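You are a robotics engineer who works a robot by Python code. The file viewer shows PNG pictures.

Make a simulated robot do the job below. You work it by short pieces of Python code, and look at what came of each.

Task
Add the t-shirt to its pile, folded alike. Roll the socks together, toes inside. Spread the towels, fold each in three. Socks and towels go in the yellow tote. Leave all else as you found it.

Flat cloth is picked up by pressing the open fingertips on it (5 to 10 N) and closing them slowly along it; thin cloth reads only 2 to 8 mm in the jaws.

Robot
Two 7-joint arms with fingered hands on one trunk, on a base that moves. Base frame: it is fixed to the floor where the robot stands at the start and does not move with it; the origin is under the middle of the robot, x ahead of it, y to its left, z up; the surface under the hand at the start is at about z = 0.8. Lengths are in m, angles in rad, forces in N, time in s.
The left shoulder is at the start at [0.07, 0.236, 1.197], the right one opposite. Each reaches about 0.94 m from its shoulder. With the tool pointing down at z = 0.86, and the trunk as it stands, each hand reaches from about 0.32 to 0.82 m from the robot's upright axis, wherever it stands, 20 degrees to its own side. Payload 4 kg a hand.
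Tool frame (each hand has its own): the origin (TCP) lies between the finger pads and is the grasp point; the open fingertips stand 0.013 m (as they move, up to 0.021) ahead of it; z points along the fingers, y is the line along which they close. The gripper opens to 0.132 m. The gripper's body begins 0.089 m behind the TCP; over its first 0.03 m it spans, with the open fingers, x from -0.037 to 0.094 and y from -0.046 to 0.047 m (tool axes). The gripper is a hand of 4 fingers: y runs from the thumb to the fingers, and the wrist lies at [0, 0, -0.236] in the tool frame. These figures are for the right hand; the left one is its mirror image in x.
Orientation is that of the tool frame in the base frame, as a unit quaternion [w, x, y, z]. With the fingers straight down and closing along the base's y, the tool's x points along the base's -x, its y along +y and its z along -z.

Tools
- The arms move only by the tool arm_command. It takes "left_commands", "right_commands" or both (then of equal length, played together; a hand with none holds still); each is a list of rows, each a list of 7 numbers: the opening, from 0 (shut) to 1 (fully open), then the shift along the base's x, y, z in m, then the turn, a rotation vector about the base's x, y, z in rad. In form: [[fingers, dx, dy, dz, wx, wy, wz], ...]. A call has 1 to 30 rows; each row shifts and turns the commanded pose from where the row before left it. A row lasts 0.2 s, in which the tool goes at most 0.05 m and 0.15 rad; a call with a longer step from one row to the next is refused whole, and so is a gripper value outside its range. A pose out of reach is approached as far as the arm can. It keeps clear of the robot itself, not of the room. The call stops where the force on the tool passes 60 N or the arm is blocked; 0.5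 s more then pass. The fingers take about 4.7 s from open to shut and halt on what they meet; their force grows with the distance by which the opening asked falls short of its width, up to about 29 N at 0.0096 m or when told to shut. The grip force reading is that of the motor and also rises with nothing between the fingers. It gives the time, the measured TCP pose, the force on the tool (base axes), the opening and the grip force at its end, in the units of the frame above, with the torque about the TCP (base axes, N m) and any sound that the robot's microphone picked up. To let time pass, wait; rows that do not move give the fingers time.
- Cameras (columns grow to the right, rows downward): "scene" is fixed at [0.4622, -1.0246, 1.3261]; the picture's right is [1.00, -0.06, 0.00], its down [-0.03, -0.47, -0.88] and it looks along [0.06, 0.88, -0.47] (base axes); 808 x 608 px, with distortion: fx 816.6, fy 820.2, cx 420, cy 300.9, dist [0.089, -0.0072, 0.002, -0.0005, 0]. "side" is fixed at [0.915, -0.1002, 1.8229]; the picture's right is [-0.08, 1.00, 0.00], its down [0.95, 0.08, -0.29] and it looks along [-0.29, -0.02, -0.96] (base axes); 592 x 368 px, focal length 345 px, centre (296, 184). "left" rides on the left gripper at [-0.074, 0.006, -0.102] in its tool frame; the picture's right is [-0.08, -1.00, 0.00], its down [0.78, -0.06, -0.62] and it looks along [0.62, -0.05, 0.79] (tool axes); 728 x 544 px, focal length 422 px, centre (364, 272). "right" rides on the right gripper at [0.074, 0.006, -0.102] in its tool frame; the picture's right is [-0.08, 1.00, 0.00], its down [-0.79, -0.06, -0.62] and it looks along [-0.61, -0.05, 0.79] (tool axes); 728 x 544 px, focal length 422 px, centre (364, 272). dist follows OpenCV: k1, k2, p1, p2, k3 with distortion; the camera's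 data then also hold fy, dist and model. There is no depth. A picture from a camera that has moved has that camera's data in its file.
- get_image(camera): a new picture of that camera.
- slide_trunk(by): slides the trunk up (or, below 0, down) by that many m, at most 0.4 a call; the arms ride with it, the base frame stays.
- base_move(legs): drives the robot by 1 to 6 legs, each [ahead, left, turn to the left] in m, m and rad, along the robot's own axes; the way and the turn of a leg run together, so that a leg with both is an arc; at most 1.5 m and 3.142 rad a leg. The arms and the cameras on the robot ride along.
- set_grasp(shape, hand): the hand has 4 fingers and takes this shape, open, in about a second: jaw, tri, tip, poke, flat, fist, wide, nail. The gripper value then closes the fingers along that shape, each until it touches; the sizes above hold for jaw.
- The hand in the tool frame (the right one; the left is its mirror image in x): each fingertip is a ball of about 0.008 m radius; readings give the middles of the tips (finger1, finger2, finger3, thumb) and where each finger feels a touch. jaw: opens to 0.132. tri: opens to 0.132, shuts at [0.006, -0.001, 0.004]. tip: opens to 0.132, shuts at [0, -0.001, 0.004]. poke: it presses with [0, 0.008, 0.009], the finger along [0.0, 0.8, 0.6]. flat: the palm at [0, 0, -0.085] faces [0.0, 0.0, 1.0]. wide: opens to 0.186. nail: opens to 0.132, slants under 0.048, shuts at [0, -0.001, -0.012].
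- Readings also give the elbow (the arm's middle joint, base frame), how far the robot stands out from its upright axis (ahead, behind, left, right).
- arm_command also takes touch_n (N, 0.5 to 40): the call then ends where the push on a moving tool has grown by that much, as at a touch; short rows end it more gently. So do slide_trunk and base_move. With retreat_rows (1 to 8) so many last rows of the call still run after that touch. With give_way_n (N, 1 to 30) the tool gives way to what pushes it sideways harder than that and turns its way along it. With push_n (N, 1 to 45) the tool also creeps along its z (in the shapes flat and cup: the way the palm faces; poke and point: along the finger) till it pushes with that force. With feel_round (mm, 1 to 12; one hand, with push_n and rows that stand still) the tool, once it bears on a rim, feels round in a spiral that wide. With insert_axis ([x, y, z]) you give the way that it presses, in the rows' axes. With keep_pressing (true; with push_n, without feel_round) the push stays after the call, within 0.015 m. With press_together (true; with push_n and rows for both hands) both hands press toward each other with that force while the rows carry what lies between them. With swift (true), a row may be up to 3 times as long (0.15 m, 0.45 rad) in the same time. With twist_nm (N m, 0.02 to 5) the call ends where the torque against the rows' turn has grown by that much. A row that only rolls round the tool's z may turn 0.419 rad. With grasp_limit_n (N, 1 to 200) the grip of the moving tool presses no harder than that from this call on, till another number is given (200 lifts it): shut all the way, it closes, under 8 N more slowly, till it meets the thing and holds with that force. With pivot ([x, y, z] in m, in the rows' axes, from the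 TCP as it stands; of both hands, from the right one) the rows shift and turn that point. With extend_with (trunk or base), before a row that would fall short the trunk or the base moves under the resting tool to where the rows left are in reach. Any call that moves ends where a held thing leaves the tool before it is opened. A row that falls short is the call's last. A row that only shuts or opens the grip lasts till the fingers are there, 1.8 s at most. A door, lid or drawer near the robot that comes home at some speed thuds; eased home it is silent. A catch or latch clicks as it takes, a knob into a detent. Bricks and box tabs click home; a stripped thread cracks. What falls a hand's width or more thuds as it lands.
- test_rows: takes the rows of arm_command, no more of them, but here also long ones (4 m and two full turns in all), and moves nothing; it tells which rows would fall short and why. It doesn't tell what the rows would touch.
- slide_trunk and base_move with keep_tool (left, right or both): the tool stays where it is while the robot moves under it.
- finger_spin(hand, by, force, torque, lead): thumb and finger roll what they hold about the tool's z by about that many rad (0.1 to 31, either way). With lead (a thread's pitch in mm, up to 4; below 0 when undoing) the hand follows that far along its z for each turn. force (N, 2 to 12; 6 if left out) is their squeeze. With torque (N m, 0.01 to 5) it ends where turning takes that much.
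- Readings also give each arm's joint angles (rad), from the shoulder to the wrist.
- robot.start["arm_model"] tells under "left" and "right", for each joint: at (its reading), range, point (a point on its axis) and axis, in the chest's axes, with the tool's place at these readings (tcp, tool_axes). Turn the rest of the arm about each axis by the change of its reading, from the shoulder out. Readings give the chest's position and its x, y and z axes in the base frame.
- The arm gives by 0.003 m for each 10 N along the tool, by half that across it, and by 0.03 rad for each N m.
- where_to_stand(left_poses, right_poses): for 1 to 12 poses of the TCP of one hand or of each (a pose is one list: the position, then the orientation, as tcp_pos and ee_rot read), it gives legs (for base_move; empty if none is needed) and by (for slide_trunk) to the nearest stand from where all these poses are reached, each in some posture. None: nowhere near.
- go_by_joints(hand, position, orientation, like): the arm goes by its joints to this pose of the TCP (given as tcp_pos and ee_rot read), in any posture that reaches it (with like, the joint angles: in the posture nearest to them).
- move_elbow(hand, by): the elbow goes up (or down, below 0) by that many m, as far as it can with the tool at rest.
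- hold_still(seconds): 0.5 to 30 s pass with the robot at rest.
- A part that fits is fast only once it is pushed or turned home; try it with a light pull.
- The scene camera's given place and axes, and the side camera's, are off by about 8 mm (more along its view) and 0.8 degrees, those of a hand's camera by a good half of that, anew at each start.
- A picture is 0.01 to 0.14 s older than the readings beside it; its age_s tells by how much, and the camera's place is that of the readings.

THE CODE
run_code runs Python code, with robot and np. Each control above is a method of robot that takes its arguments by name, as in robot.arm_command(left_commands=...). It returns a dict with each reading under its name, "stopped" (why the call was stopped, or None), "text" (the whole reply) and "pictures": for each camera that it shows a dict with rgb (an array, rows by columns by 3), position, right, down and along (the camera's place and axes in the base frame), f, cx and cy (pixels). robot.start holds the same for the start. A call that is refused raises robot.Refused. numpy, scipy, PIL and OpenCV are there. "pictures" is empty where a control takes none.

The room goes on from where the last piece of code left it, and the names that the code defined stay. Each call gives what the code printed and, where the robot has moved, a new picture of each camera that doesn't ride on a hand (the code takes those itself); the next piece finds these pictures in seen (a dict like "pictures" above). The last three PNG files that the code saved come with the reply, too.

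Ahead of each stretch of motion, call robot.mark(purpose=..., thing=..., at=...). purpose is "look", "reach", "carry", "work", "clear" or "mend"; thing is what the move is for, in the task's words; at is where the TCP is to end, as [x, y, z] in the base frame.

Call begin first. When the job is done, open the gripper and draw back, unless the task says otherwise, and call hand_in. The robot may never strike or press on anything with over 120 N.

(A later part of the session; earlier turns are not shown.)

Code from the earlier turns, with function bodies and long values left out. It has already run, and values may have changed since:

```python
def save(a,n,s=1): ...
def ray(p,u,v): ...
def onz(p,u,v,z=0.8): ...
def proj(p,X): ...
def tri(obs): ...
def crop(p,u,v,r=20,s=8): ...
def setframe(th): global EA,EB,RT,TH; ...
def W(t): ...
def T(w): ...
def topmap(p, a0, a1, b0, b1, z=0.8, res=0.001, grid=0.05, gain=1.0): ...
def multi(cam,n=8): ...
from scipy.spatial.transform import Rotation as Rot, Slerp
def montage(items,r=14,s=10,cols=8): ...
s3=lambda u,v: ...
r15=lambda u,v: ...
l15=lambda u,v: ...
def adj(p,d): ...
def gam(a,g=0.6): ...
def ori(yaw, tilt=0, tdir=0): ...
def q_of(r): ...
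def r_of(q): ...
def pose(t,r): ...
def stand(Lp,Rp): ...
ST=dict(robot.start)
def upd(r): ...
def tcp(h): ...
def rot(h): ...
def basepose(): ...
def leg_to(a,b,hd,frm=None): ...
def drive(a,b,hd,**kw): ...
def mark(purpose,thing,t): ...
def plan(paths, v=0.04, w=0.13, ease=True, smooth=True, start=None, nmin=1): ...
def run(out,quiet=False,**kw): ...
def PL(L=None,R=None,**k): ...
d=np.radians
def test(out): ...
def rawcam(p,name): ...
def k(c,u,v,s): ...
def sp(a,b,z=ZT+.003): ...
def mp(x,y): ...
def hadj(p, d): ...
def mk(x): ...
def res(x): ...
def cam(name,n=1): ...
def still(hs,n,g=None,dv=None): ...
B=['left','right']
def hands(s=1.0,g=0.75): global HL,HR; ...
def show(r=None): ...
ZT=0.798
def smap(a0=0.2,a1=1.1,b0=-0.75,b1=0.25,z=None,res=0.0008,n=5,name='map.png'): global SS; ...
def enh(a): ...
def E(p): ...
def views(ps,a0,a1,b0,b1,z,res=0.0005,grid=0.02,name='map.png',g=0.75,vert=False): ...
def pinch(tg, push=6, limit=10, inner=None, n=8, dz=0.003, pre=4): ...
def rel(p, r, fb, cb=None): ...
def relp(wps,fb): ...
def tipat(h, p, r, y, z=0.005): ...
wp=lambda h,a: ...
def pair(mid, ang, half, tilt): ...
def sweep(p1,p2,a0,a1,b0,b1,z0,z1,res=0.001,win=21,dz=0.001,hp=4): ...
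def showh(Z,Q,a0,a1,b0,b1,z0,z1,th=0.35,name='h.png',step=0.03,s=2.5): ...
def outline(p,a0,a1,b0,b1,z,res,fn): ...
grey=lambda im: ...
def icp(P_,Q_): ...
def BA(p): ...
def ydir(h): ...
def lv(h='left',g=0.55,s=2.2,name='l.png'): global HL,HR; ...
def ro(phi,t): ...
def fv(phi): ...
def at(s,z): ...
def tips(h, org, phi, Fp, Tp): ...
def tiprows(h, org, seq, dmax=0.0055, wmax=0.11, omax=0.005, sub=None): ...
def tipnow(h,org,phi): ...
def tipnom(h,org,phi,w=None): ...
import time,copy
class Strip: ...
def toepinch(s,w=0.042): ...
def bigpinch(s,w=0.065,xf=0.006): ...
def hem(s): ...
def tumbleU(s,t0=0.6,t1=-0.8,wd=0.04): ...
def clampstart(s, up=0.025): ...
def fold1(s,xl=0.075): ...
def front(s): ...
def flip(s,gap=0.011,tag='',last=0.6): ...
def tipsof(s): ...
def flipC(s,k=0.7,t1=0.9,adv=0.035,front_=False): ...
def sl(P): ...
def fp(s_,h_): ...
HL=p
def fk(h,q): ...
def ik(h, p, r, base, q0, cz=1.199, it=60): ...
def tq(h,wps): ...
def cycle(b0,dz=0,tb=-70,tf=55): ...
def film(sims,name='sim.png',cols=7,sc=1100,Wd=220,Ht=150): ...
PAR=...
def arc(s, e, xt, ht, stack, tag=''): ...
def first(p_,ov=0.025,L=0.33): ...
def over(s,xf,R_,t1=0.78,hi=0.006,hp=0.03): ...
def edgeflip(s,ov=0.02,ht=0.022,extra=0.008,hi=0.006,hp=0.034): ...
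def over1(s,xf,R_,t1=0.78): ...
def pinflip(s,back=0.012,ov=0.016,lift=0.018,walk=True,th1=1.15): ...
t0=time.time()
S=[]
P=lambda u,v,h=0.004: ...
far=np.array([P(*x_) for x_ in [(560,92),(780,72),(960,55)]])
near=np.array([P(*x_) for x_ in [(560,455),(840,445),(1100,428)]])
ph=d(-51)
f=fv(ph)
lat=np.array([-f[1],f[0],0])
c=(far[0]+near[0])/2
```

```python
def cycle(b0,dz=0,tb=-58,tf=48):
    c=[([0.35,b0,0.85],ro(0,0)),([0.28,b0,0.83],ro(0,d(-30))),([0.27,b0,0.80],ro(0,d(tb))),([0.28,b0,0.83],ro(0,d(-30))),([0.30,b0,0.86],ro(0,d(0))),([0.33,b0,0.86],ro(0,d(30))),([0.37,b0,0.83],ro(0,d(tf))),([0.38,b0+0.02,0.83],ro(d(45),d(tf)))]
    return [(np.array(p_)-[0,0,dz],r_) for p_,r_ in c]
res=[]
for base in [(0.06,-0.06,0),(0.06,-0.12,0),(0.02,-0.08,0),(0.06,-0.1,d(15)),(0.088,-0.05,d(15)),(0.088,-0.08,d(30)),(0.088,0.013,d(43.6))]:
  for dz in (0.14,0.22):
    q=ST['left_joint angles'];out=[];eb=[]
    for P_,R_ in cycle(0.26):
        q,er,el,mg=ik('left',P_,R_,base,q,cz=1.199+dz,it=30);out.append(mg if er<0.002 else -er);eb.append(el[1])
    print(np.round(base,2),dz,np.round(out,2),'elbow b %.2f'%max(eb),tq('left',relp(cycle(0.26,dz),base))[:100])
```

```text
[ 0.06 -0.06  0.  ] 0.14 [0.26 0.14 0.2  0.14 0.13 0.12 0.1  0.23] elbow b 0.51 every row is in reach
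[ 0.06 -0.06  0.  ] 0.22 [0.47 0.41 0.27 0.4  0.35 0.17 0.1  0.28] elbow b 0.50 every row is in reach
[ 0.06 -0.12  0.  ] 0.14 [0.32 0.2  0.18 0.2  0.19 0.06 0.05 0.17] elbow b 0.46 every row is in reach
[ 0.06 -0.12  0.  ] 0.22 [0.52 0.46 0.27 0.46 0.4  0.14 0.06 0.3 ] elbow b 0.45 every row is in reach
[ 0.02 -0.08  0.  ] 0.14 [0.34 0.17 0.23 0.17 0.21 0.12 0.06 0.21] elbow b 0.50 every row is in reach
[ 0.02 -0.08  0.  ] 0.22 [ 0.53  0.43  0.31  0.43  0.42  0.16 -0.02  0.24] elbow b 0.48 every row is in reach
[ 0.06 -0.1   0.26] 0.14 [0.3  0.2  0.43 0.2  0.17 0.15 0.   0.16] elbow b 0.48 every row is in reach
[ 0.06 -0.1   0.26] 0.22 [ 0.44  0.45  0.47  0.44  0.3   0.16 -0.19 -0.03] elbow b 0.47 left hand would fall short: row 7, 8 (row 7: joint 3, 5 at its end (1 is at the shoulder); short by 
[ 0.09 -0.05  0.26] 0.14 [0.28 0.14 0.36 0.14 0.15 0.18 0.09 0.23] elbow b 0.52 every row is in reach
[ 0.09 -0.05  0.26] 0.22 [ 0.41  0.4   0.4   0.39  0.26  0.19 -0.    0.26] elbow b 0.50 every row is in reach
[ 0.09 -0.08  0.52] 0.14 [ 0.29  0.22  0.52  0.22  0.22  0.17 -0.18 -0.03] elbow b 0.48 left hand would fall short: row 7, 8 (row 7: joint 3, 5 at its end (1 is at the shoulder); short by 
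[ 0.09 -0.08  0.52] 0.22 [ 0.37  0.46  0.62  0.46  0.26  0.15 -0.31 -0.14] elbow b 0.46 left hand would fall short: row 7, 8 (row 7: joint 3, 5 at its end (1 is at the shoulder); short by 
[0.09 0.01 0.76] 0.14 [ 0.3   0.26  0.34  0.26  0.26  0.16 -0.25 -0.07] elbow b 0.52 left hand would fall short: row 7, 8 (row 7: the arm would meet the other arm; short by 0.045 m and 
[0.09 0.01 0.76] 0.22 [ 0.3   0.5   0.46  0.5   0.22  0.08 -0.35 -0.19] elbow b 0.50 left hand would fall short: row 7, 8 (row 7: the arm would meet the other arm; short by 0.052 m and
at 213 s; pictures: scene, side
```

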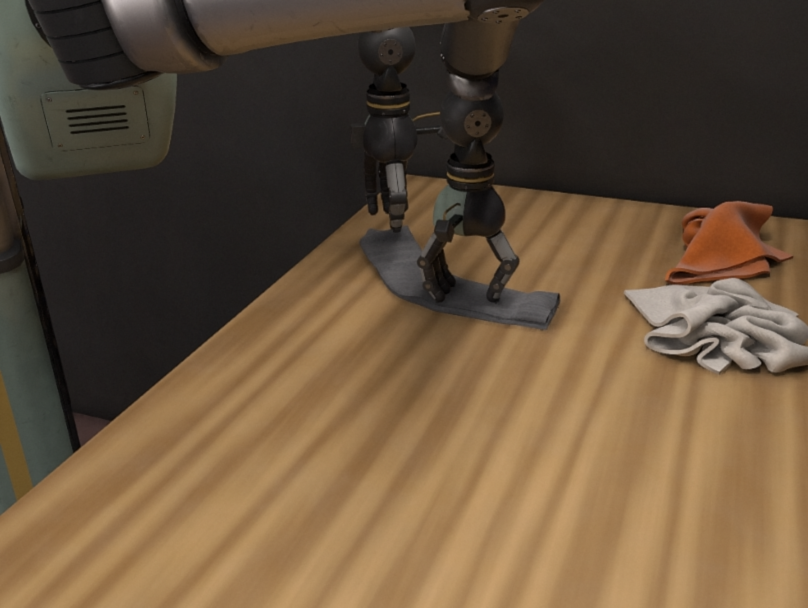

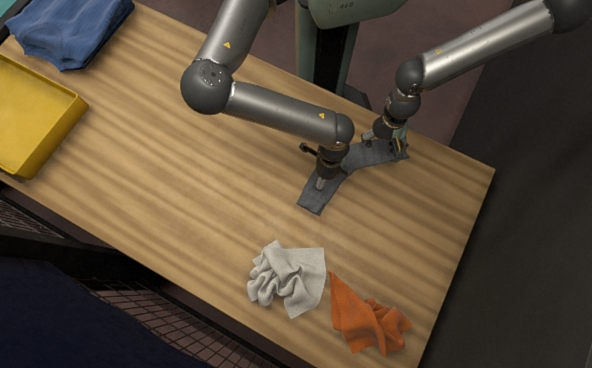

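```python
ph=d(-49.5);f=fv(ph);c=np.array([0.3826,0.3231,0]);EDGE=0.275;b0=0.26
pl=c+f*0.03;pl[2]=0.8225
mark('reach','socks',pl)
run(PL(L=[(pl,ro(ph,0),0.05)],v=0.03),quiet=True)
run(still(['left'],3),push_n=4,quiet=True)
L0,R0_=tcp('left'),tcp('right');rl,rr=rot('left'),rot('right');Lf=np.array([0.351,b0,L0[2]])
wl=[];wr=[]
for k_ in np.linspace(0.25,1,4):
    Rz=Rot.from_rotvec([0,0,-ph*k_]);pL=L0+(Lf-L0)*k_
    wl.append((pL,Rz*rl));wr.append((pL+Rz.apply(R0_-L0),Rz*rr))
o=PL(L=wl,R=wr,v=0.015,w=0.075)
mark('carry','socks: toes over the table edge',Lf)
if test(o):
    run(o,push_n=4)
    p=cam('left',5);HL=p;save(gam(p['rgb'],0.5),'l.png',1.7)
    SS=cam('side',6);pc=cam('scene',6)
    views([HL,SS,pc],0.2,0.66,0.15,0.48,ZT+0.004,res=0.0006,grid=0.02,g=0.6)
```

```text
13 rows: every row is in reach
l p [0.3522 0.2614 0.8203] y [-1.  0.  0.] z [-0.  0. -1.] open 0.0486 grip 0.0 F [1.3 0.8 5. ] q [ 1.74  0.14 -1.96  2.06 -1.17 -0.02 -0.44] elb [0.22 0.48 1.25]
r p [0.5252 0.3043 0.8136] y [-0.65 -0.76  0.  ] z [ 0. -0. -1.] open 0.0499 grip 0.1 F [ 0.9 -0.9  4.3] q [ 1.8   0.3  -2.13  1.7  -1.06  0.15 -0.31] elb [0.6  0.06 1.26]
t 218.3 base [0.0877 0.0131 0.761 ] chest z 1.1991 02:46
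at 218 s; pictures: scene, side, l.png, map.png
```

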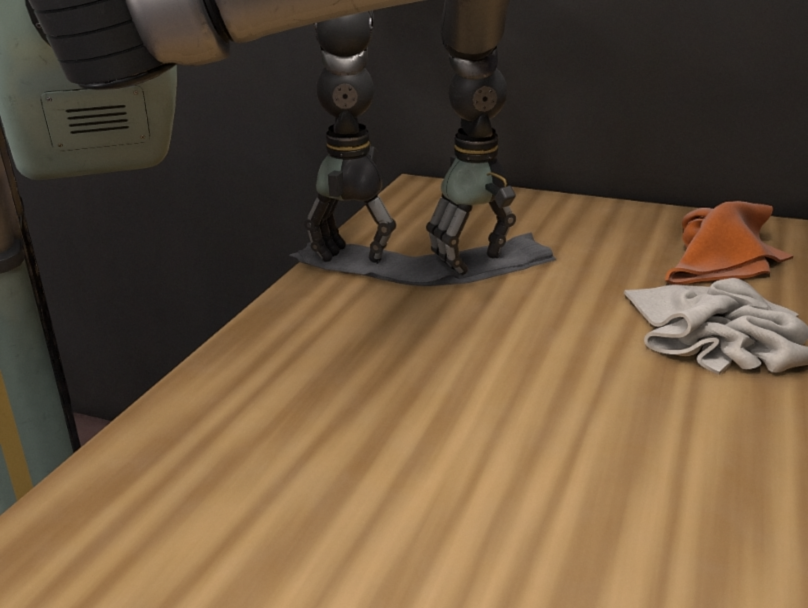

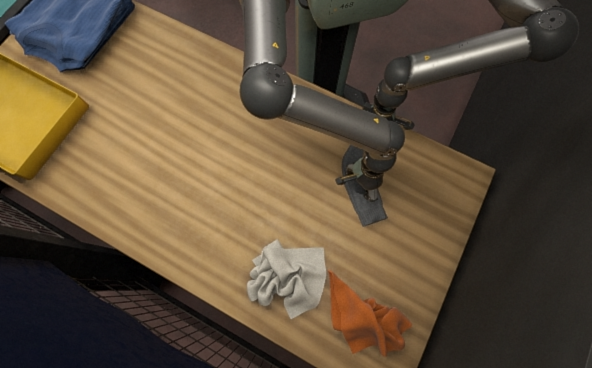

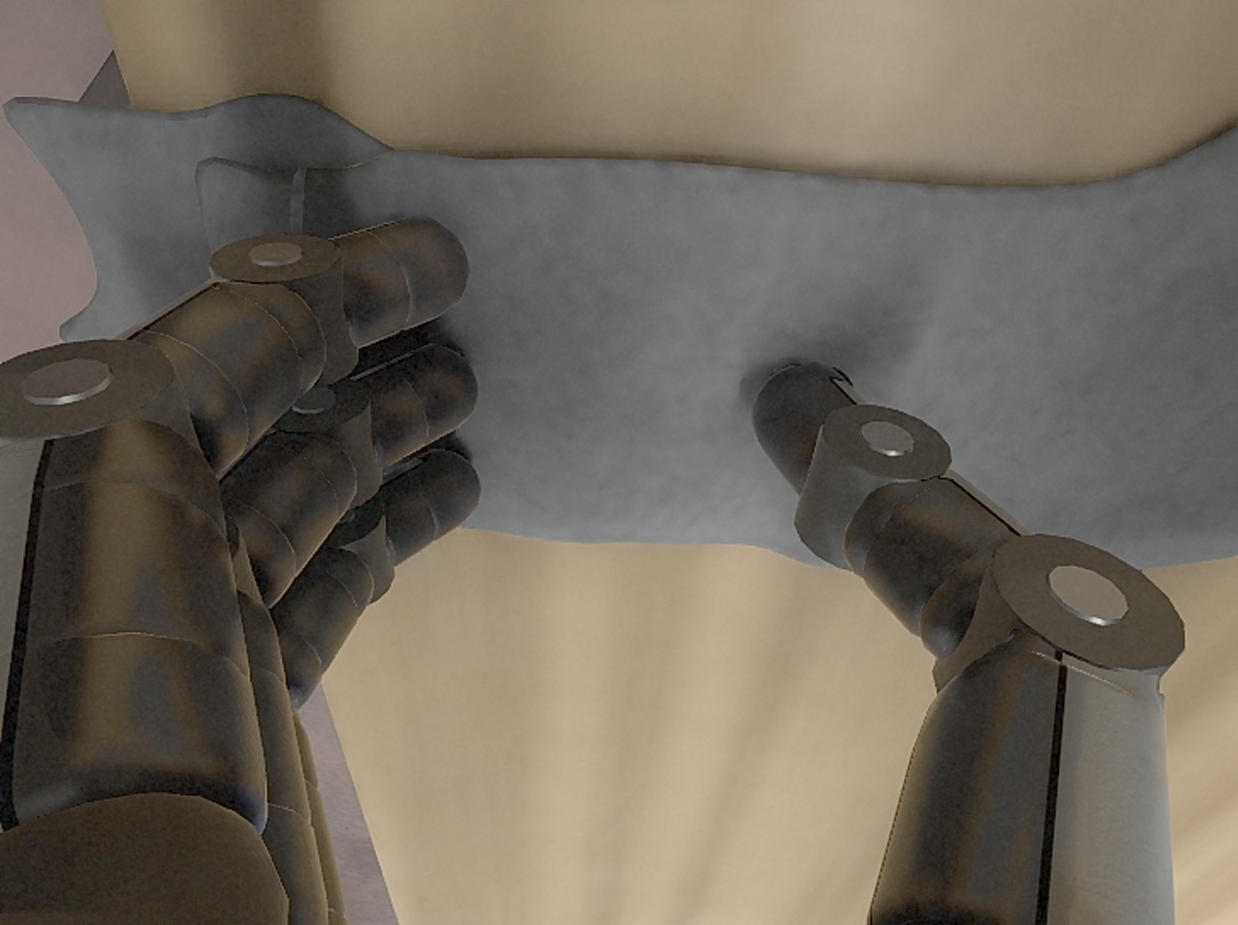

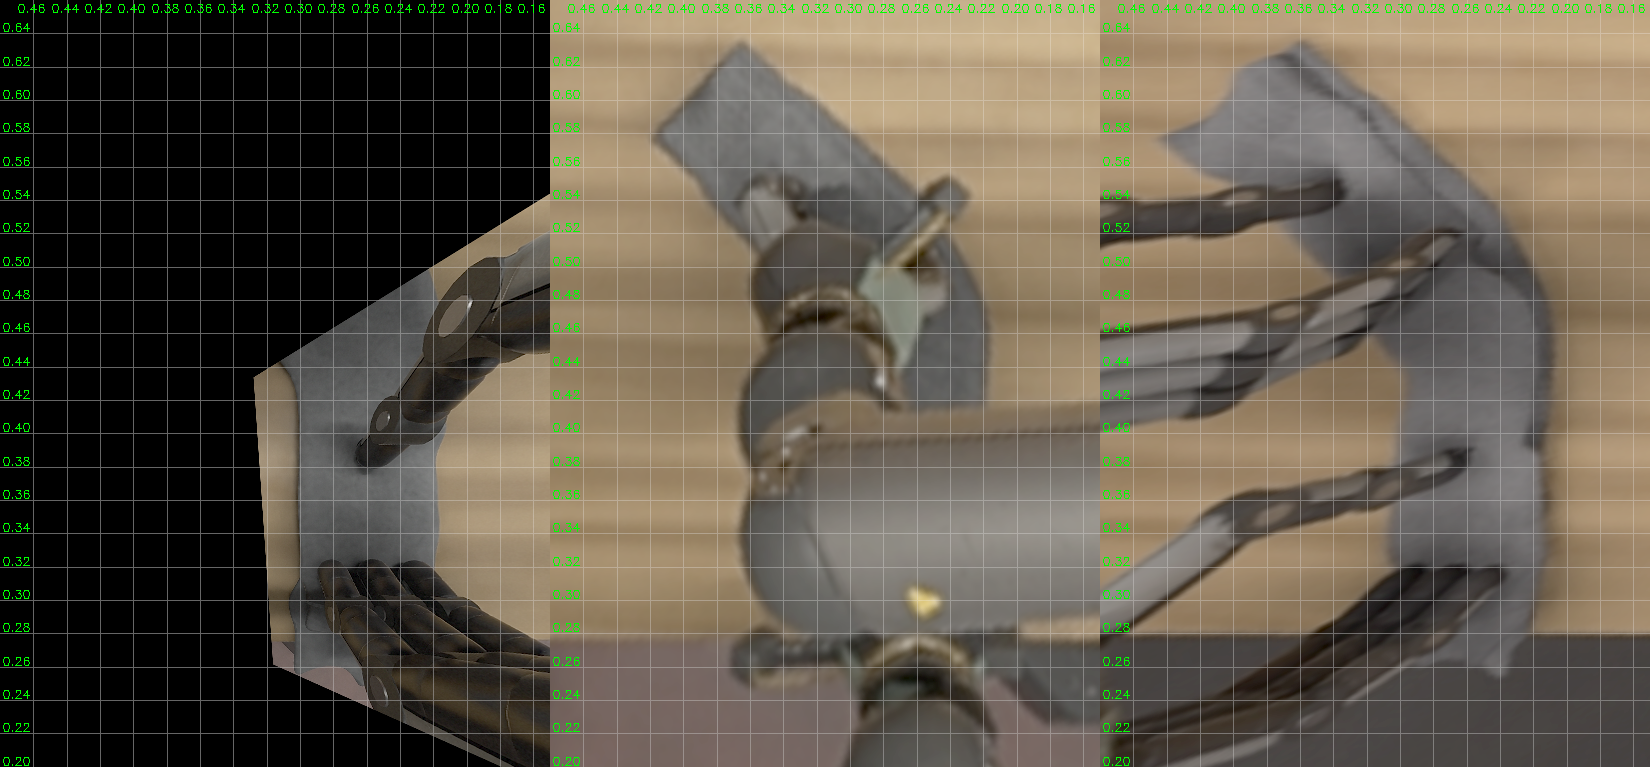

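```python
run(still(B,4,dv=np.array([-0.014,0,0])),push_n=4,quiet=True)
NB=(0.06,-0.05,0.0)
mark('reach','socks: toes',[0.29,b0,0.87])
Rp=rel([0.56,-0.08,0.95],ori(d(190)),NB)
o=PL(L=[(tcp('left')+[0,0,0.02],None),([0.31,b0,0.875],ro(0,0),0.07)],R=[(tcp('right')+[0,0,0.03],None),([0.56,0.22,0.90],ori(d(215)))],v=0.04)
if test(o): run(o,quiet=True)
r=upd(robot.slide_trunk(by=0.18,keep_tool='both'));show(r)
drive(*NB,keep_tool='left')
p=cam('left',5);HL=p;save(gam(p['rgb'],0.5),'l.png',1.7)
```

```text
5 rows: every row is in reach
l p [0.309  0.2598 0.8735] y [-1.  0.  0.] z [-0.  0. -1.] open 0.0689 grip 0.0 F [ 0.1  0.1 -0.3] q [ 1.49  0.13 -2.17  1.98 -1.03 -0.3  -0.54] elb [0.21 0.48 1.33]
r p [0.5597 0.2192 0.898 ] y [-0.82 -0.57 -0.  ] z [ 0. -0. -1.] open 0.0507 grip 0.0 F [0.5 0.2 0.2] q [ 1.64  0.5  -2.22  1.77 -0.96 -0.06 -0.2 ] elb [0.63 0.   1.38]
t 224.7 base [0.0877 0.0131 0.761 ] chest z 1.3772 02:47
l p [0.3097 0.2607 0.8737] y [-1.  0.  0.] z [-0. -0. -1.] open 0.0689 grip 0.1 F [-0.1  0.1 -0.1] q [ 1.57  1.18 -2.5   2.34 -0.8  -0.59 -0.66] elb [0.28 0.5  1.36]
r p [ 0.5444 -0.2258  0.8983] y [-0.99  0.15 -0.  ] z [ 0.   -0.01 -1.  ] open 0.0507 grip 0.0 F [ 0.3 -0.4 -0.2] q [ 1.63  0.5  -2.22  1.76 -0.95 -0.06 -0.2 ] elb [ 0.45 -0.43  1.38]
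t 231.3 base [ 0.0588 -0.0507 -0.006 ] chest z 1.3798 02:48
at 231 s; pictures: scene, side, l.png
```

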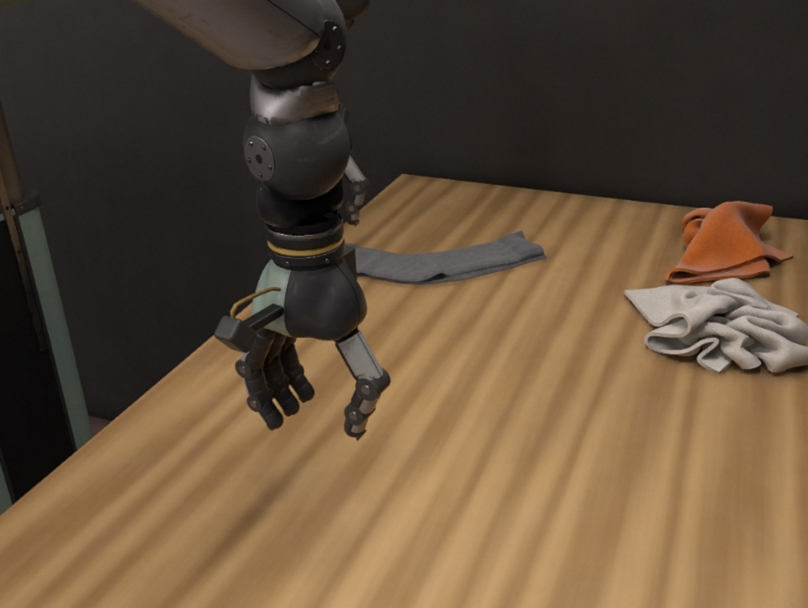

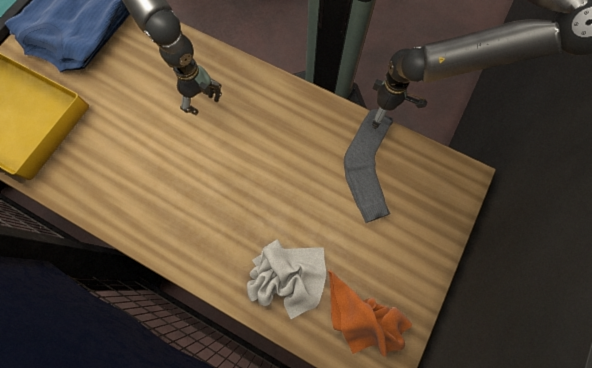

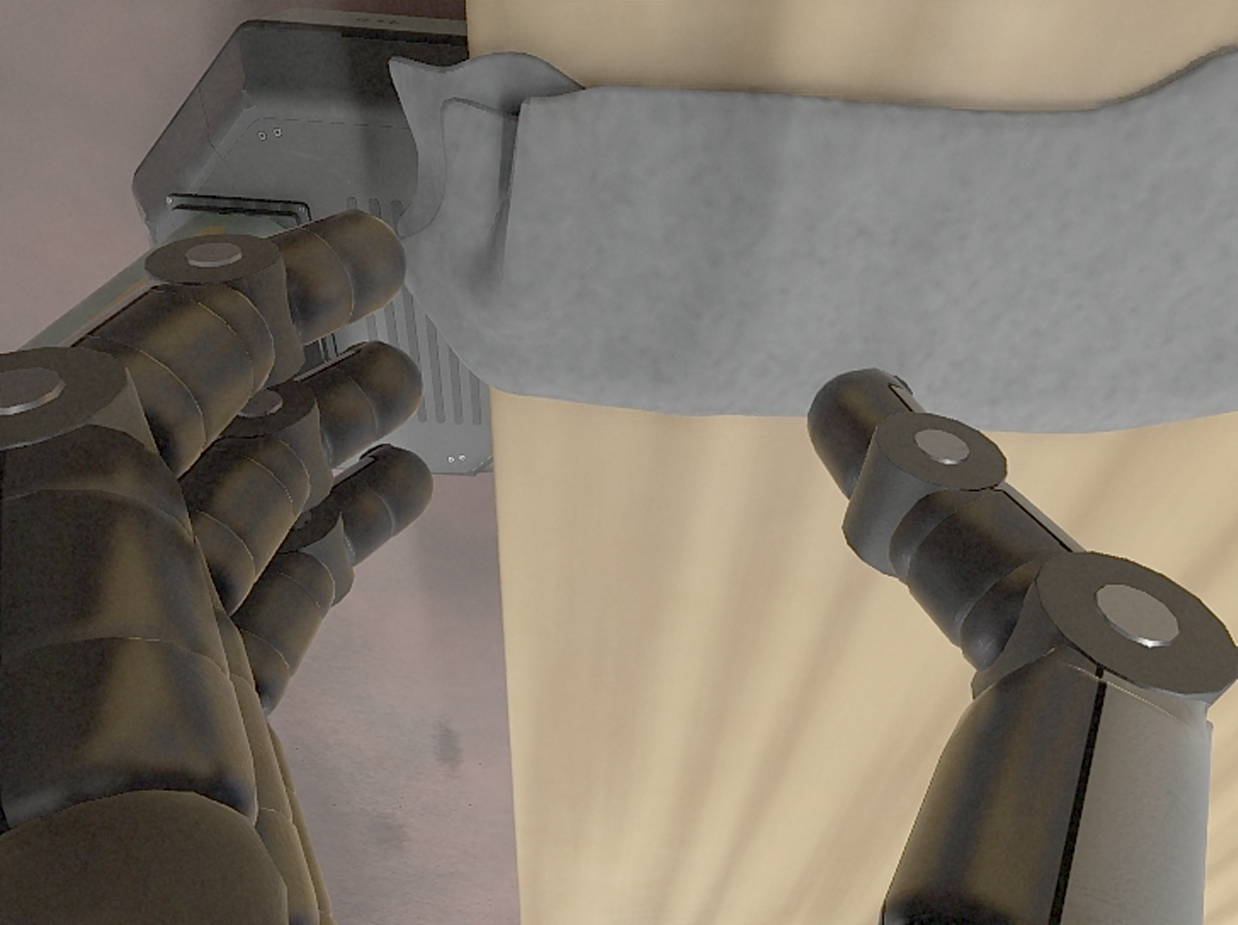

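```python
P=lambda u,v,h=0.004:np.round(T(onz(HL,u/1.7,v/1.7,ZT+h))[:2],4)
print('edge',P(467,20,0),P(490,400,0),P(515,850,0),'far',P(700,90),P(1050,110),'near',P(700,415),P(1050,432),'ears',P(390,60,0),P(400,235,0),'B',P(443,100,.006))
org=np.array([EDGE,b0,0]);cur=tipnom('left',org,0);print(cur)
wl=[tips('left',org,0,*x_) for x_ in [((-0.04,0.04),(0.046,0.055)),((-0.052,0.0),(0.032,0.036)),((-0.046,-0.02),(0.028,0.025))]]
Ro=ori(d(185),d(35),d(100));wr=[([0.47,-0.08,0.89],ori(d(180),d(15),d(100))),([0.39,0.06,0.865],ori(d(183),d(30),d(100))),([0.36,0.12,0.85],Ro,0.09)]
o=PL(L=wl,R=wr,v=0.04,w=0.1)
mark('reach','socks: toes',tips('left',org,0,(-0.013,-0.02),(0.027,0.012))[0])
if test(o):
    run(o);p=cam('left',4);HL=p;HR=cam('right',4);save(gam(np.hstack([HL['rgb'],HR['rgb']]),0.55),'hands.png',1.3);print(tipnow('left',org,0))
```

```text
edge [0.2741 0.31  ] [0.275  0.2147] [ 0.2764 -0.0776] far [0.3243 0.301 ] [0.4015 0.3024] near [0.3362 0.2165] [0.4398 0.2177] ears [0.2571 0.3014] [0.2546 0.2625] B [0.2691 0.2955]
[[-0.0078  0.0657]
 [ 0.0791  0.0657]]
11 rows: every row is in reach
l p [0.2628 0.2588 0.8092] y [-0.85  0.   -0.52] z [ 0.52  0.   -0.85] open 0.0684 grip 0.0 F [-0.  -1.4  0.6] q [ 0.47  1.14 -2.34  2.15  1.2  -0.74 -2.2 ] elb [0.19 0.49 1.22]
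r p [0.3599 0.1186 0.8494] y [-0.99 -0.1   0.05] z [-0.1   0.57 -0.82] open 0.0876 grip 0.1 F [-0.2  0.2  0.7] q [ 1.15  0.15 -2.04  1.74 -0.47 -0.3  -0.35] elb [ 0.44 -0.31  1.23]
t 234.6 base [ 0.0588 -0.0507 -0.006 ] chest z 1.3796 02:48
[[-0.0451 -0.0202]
 [ 0.0268  0.0262]]
at 235 s; pictures: scene, side, hands.png
```

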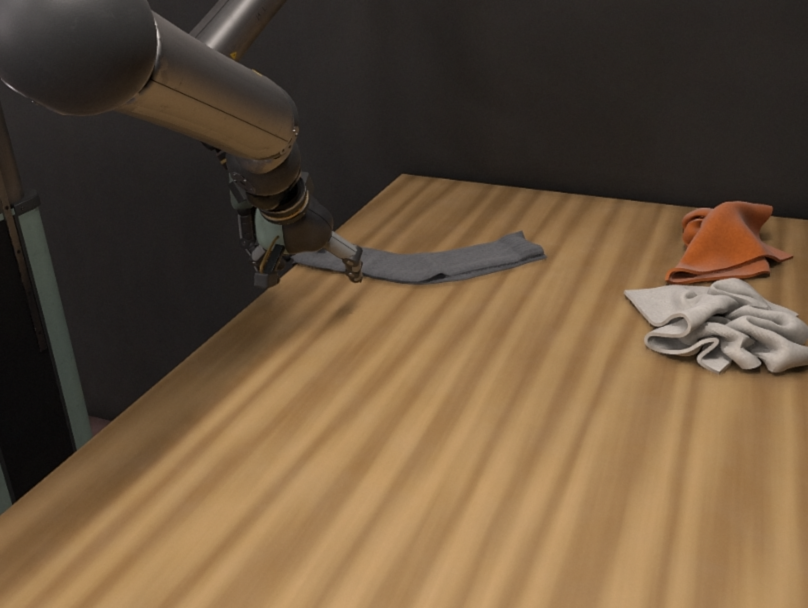

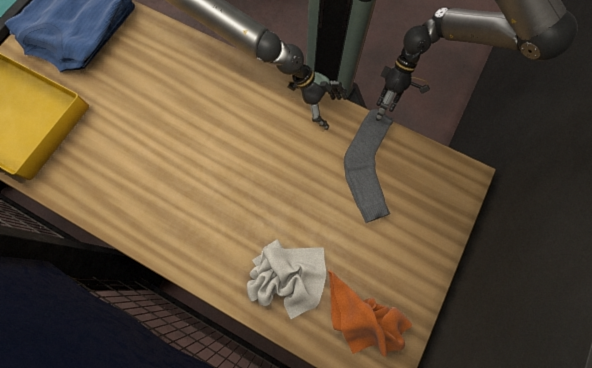

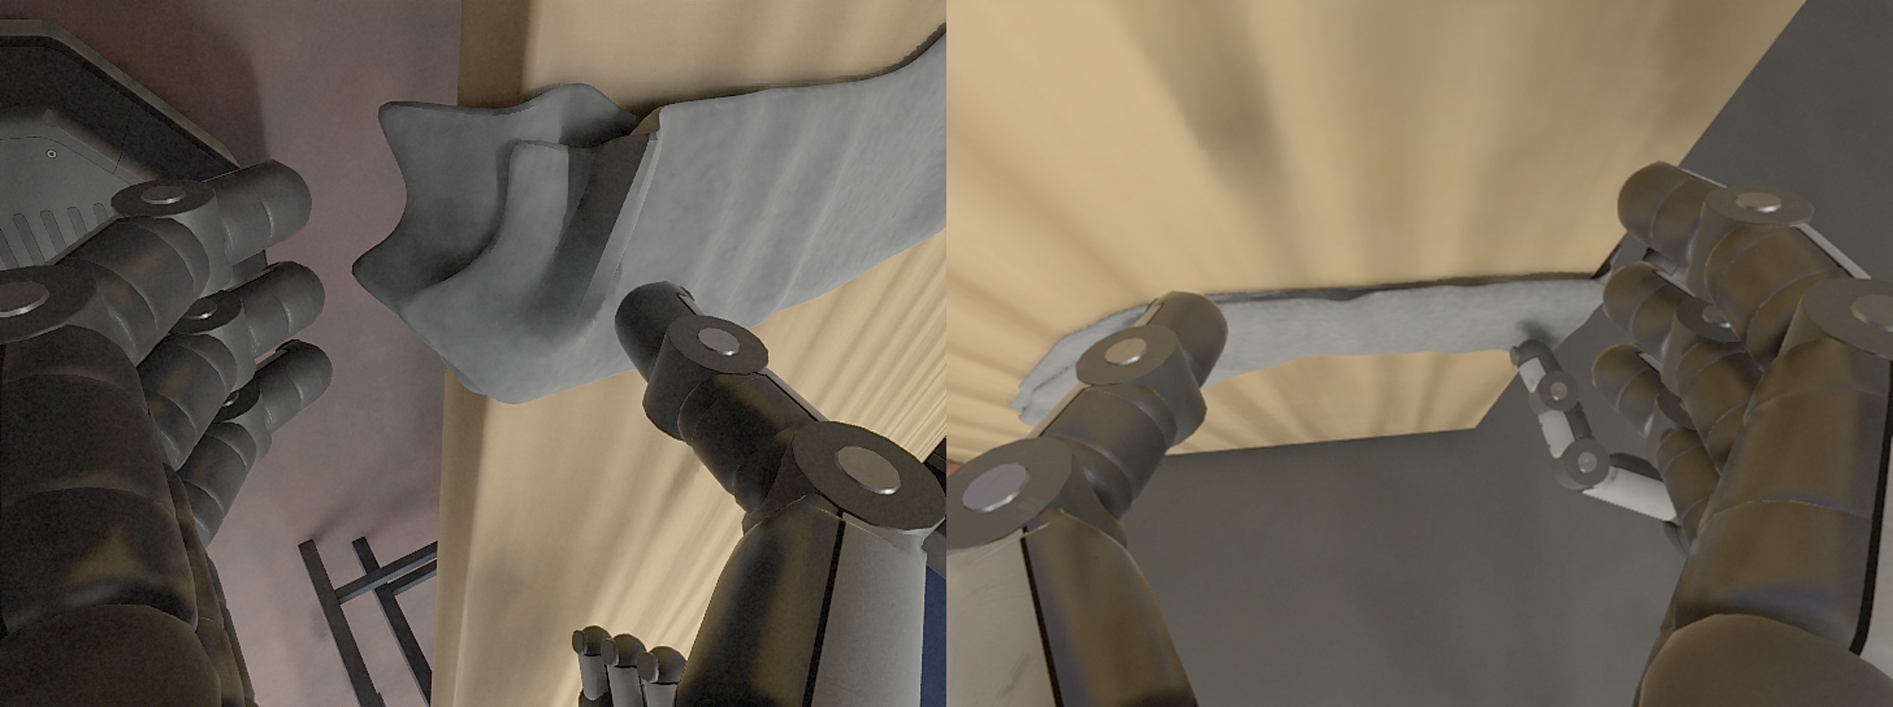

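```python
def both(o,wr):
    # add a right-hand move of the same length
    N=len(o['left']);q=plan({'right':wr},v=0.05,nmin=N)['right'];assert len(q)==N,(len(q),N);return {'left':o['left'],'right':q}
def see(s=1.3,g=0.55):
    global HL,HR
    HL=cam('left',4);HR=cam('right',4);save(gam(np.hstack([HL['rgb'],HR['rgb'][::-1,::-1]]),g),'hands.png',s);print(tipnow('left',org,PHI))
PHI=0
def seq(*pts,start=None): 
    cur=tipnom('left',org,PHI) if start is None else start
    return [(PHI,cur[0],cur[1])]+[(PHI,a_,b_) if len(x_)==2 else (x_[2],a_,b_) for x_ in pts for a_,b_ in [x_[:2]]]
o=tiprows('left',org,seq(((-0.038,-0.028),(0.027,0.018)),((-0.0145,-0.026),(0.027,0.012))),dmax=0.008)
o=both(o,[(tcp('right')+[-0.03,0,0],None)])
if test(o): run(o);see()
```

```text
7 rows: every row is in reach
l p [0.2773 0.26   0.7994] y [-0.74  0.   -0.67] z [ 0.67 -0.   -0.74] open 0.0403 grip 4.9 F [-0.1 -1.7  1.1] q [ 0.17  1.08 -2.07  1.99  1.34 -0.56 -2.3 ] elb [0.15 0.48 1.19]
r p [0.33   0.1185 0.8501] y [-0.99 -0.1   0.05] z [-0.1   0.57 -0.82] open 0.0876 grip 0.0 F [ 0.1 -0.1  0.5] q [ 1.13  0.15 -2.06  1.79 -0.46 -0.38 -0.34] elb [ 0.44 -0.31  1.22]
t 236.5 base [ 0.0588 -0.0507 -0.006 ] chest z 1.3806 02:49
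[[-0.0143 -0.025 ]
 [ 0.0248  0.013 ]]
at 237 s; pictures: scene, side, hands.png
```

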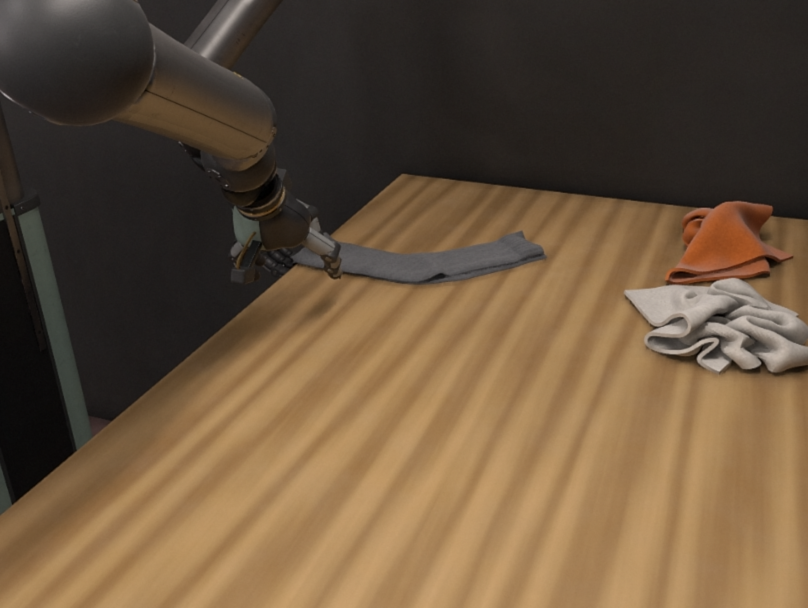

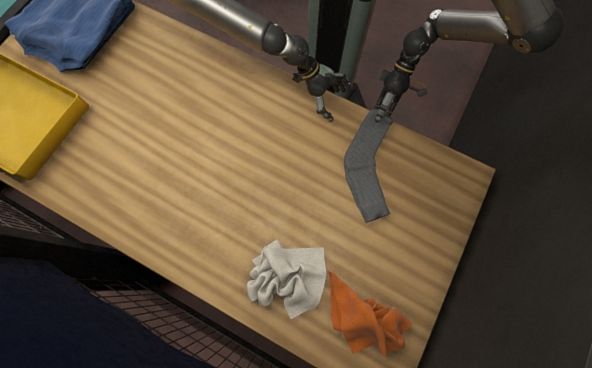

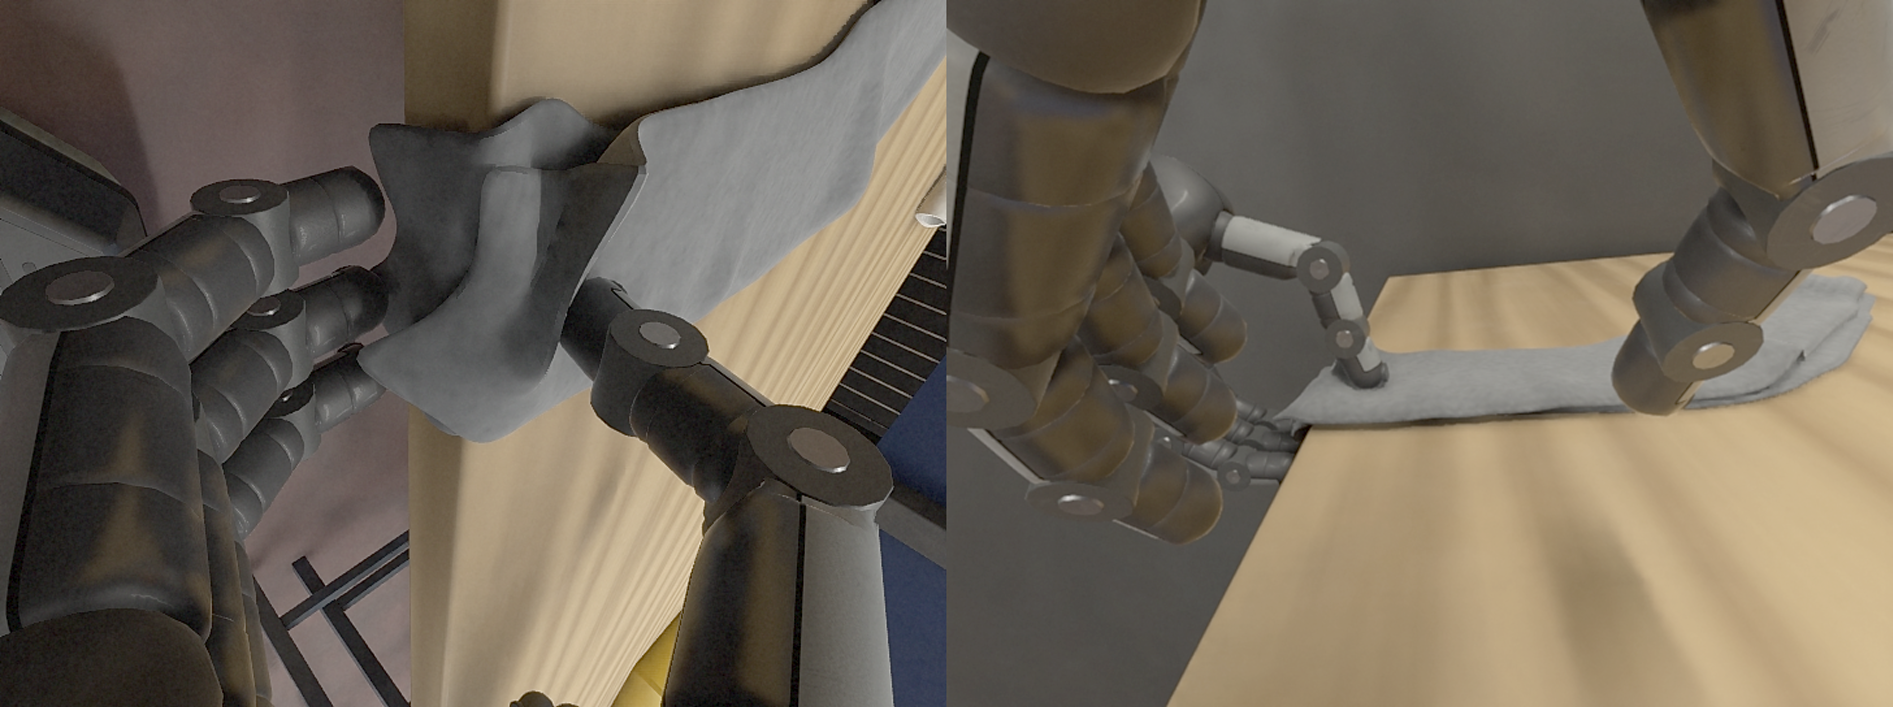

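```python
Tn=(0.027,0.012)
mark('work','socks: roll',tips('left',org,0,(-0.002,0.012),Tn)[0])
o=tiprows('left',org,seq(((-0.0108,-0.019),Tn),((-0.0108,-0.002),Tn),((-0.008,0.008),Tn),((-0.003,0.0125),Tn)),dmax=0.004,wmax=0.09)
if test(o): run(o);see()
```

```text
11 rows: every row is in reach
l p [0.2872 0.2609 0.8205] y [-1.   -0.    0.01] z [-0.01 -0.   -1.  ] open 0.0138 grip 7.4 F [-0.2  0.2 -0.3] q [ 0.73  1.27 -1.7   2.21 -0.86 -0.7  -0.88] elb [0.22 0.51 1.28]
r p [0.3304 0.1184 0.8501] y [-0.99 -0.1   0.05] z [-0.1   0.57 -0.82] open 0.0876 grip 0.1 F [0.4 0.2 0.5] q [ 1.13  0.15 -2.06  1.8  -0.46 -0.38 -0.34] elb [ 0.44 -0.31  1.22]
t 239.3 base [ 0.0587 -0.0506 -0.006 ] chest z 1.3797 02:50
[[0.0001 0.0134]
 [0.0228 0.0157]]
at 239 s; pictures: scene, side, hands.png
```

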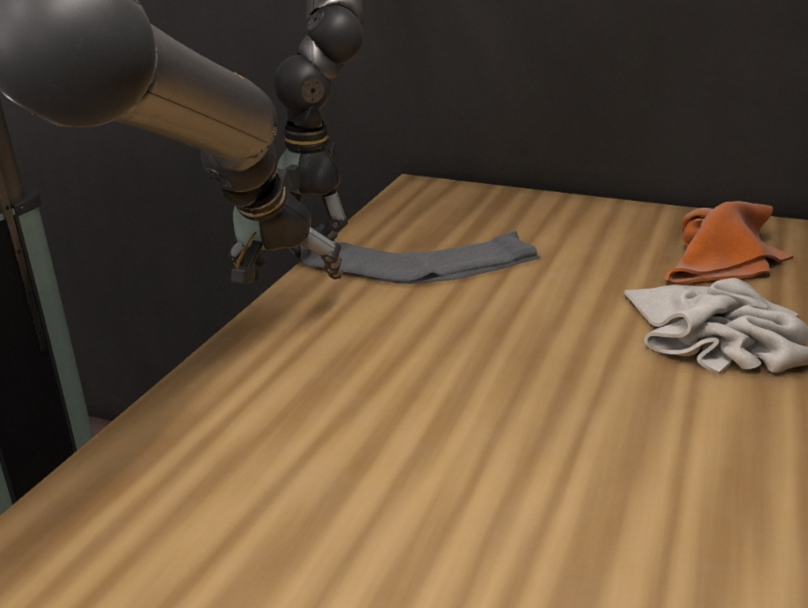

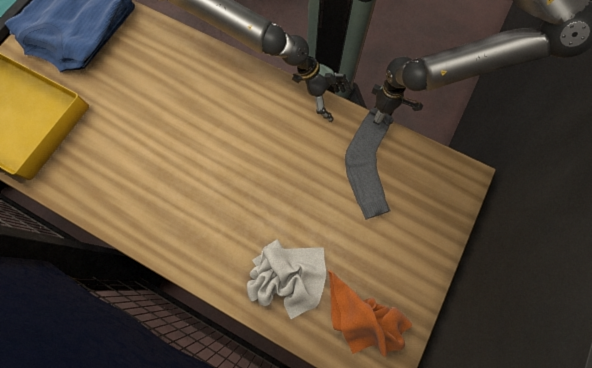

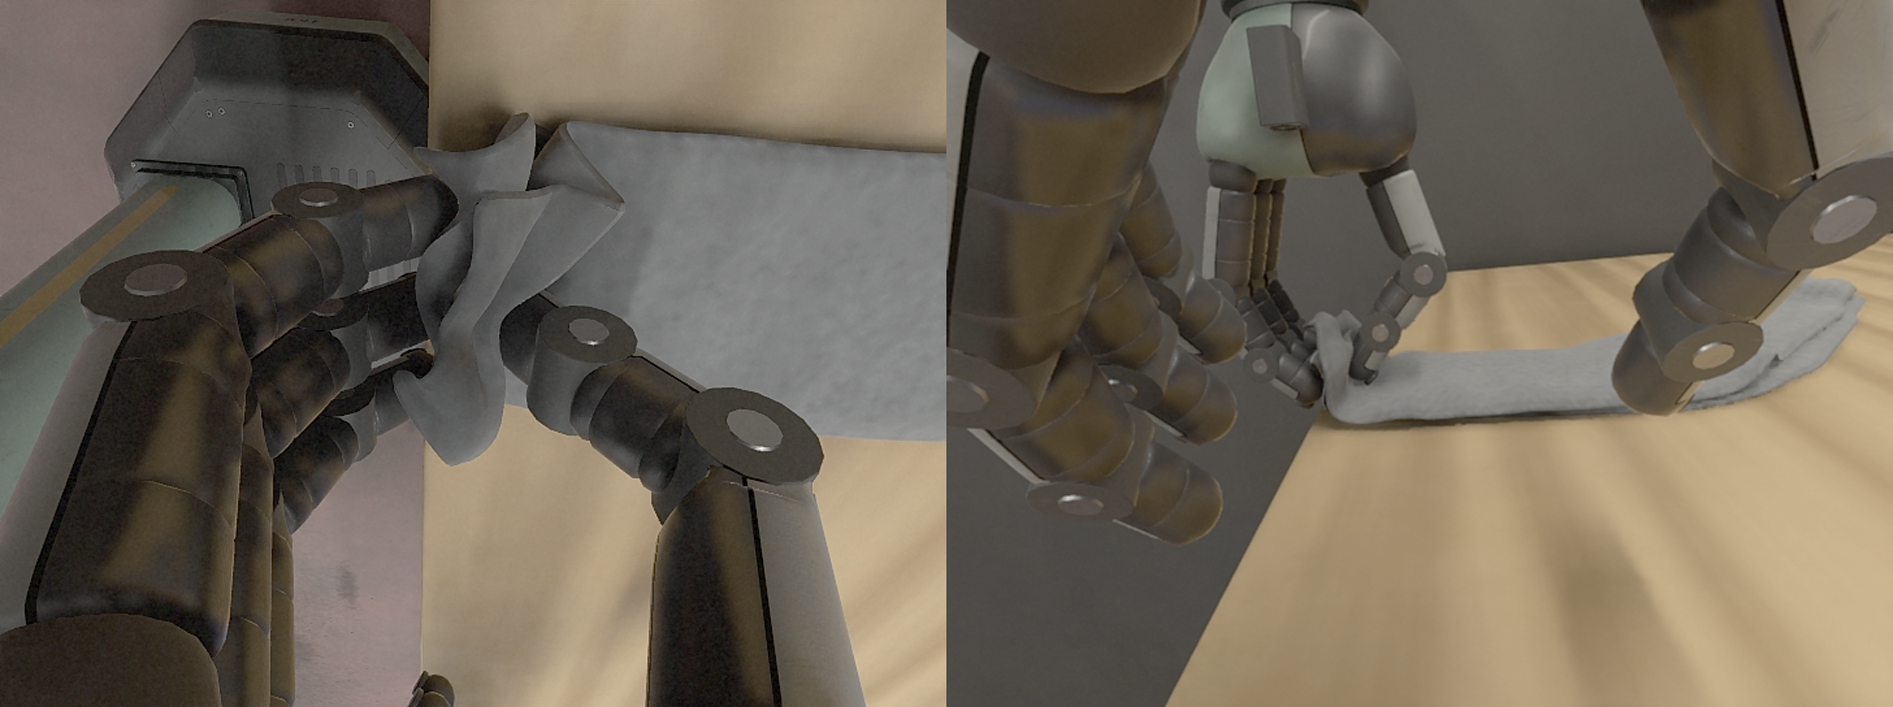

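```python
run(still(['left'],3,g=0),grasp_limit_n=10);print(tipnow('left',org,0))
def mid(x,y,t,g=None,phi=None):
    phi=PHI if phi is None else phi;r_=ro(phi,d(t));return (tipat('left',np.r_[(org+fv(PHI)*x)[:2],ZT+y],r_,-0.001,0.0045),r_,g)
wl=[mid(0.016,0.028,3),mid(0.028,0.036,20),mid(0.045,0.035,36),mid(0.058,0.027,45)]
o=PL(L=wl,v=0.012,w=0.1);mark('work','socks: roll',wl[-1][0])
if test(o): run(o);see()
```

```text
l p [0.2867 0.2607 0.8203] y [-1.   -0.    0.01] z [-0.01 -0.   -1.  ] open 0.0081 grip 9.7 F [-0.1  0.3  0. ] q [ 0.73  1.27 -1.7   2.21 -0.86 -0.7  -0.87] elb [0.22 0.51 1.28]
r p [0.3302 0.1185 0.8501] y [-0.99 -0.1   0.05] z [-0.1   0.57 -0.82] open 0.0876 grip 0.1 F [0.1 0.  0.6] q [ 1.13  0.15 -2.06  1.8  -0.46 -0.38 -0.34] elb [ 0.44 -0.31  1.22]
t 240.4 base [ 0.0588 -0.0507 -0.006 ] chest z 1.3797 02:50
[[-0.0006  0.0126]
 [ 0.0208  0.0147]]
10 rows: every row is in reach
l p [0.3352 0.26   0.8347] y [-0.71  0.    0.71] z [-0.71  0.01 -0.71] open 0.0042 grip 10.1 F [-0.5  1.6 -1.8] q [ 1.2   0.68 -2.05  1.43 -1.4   0.34 -0.87] elb [0.39 0.38 1.26]
r p [0.3296 0.1191 0.8496] y [-0.99 -0.1   0.05] z [-0.1   0.57 -0.82] open 0.0876 grip 0.0 F [-0.   0.5  0.7] q [ 1.13  0.14 -2.06  1.8  -0.46 -0.38 -0.34] elb [ 0.44 -0.31  1.22]
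t 243.2 base [ 0.0587 -0.0506 -0.006 ] chest z 1.3806 02:51
[[0.0466 0.0367]
 [0.0644 0.0239]]
at 243 s; pictures: scene, side, hands.png
```

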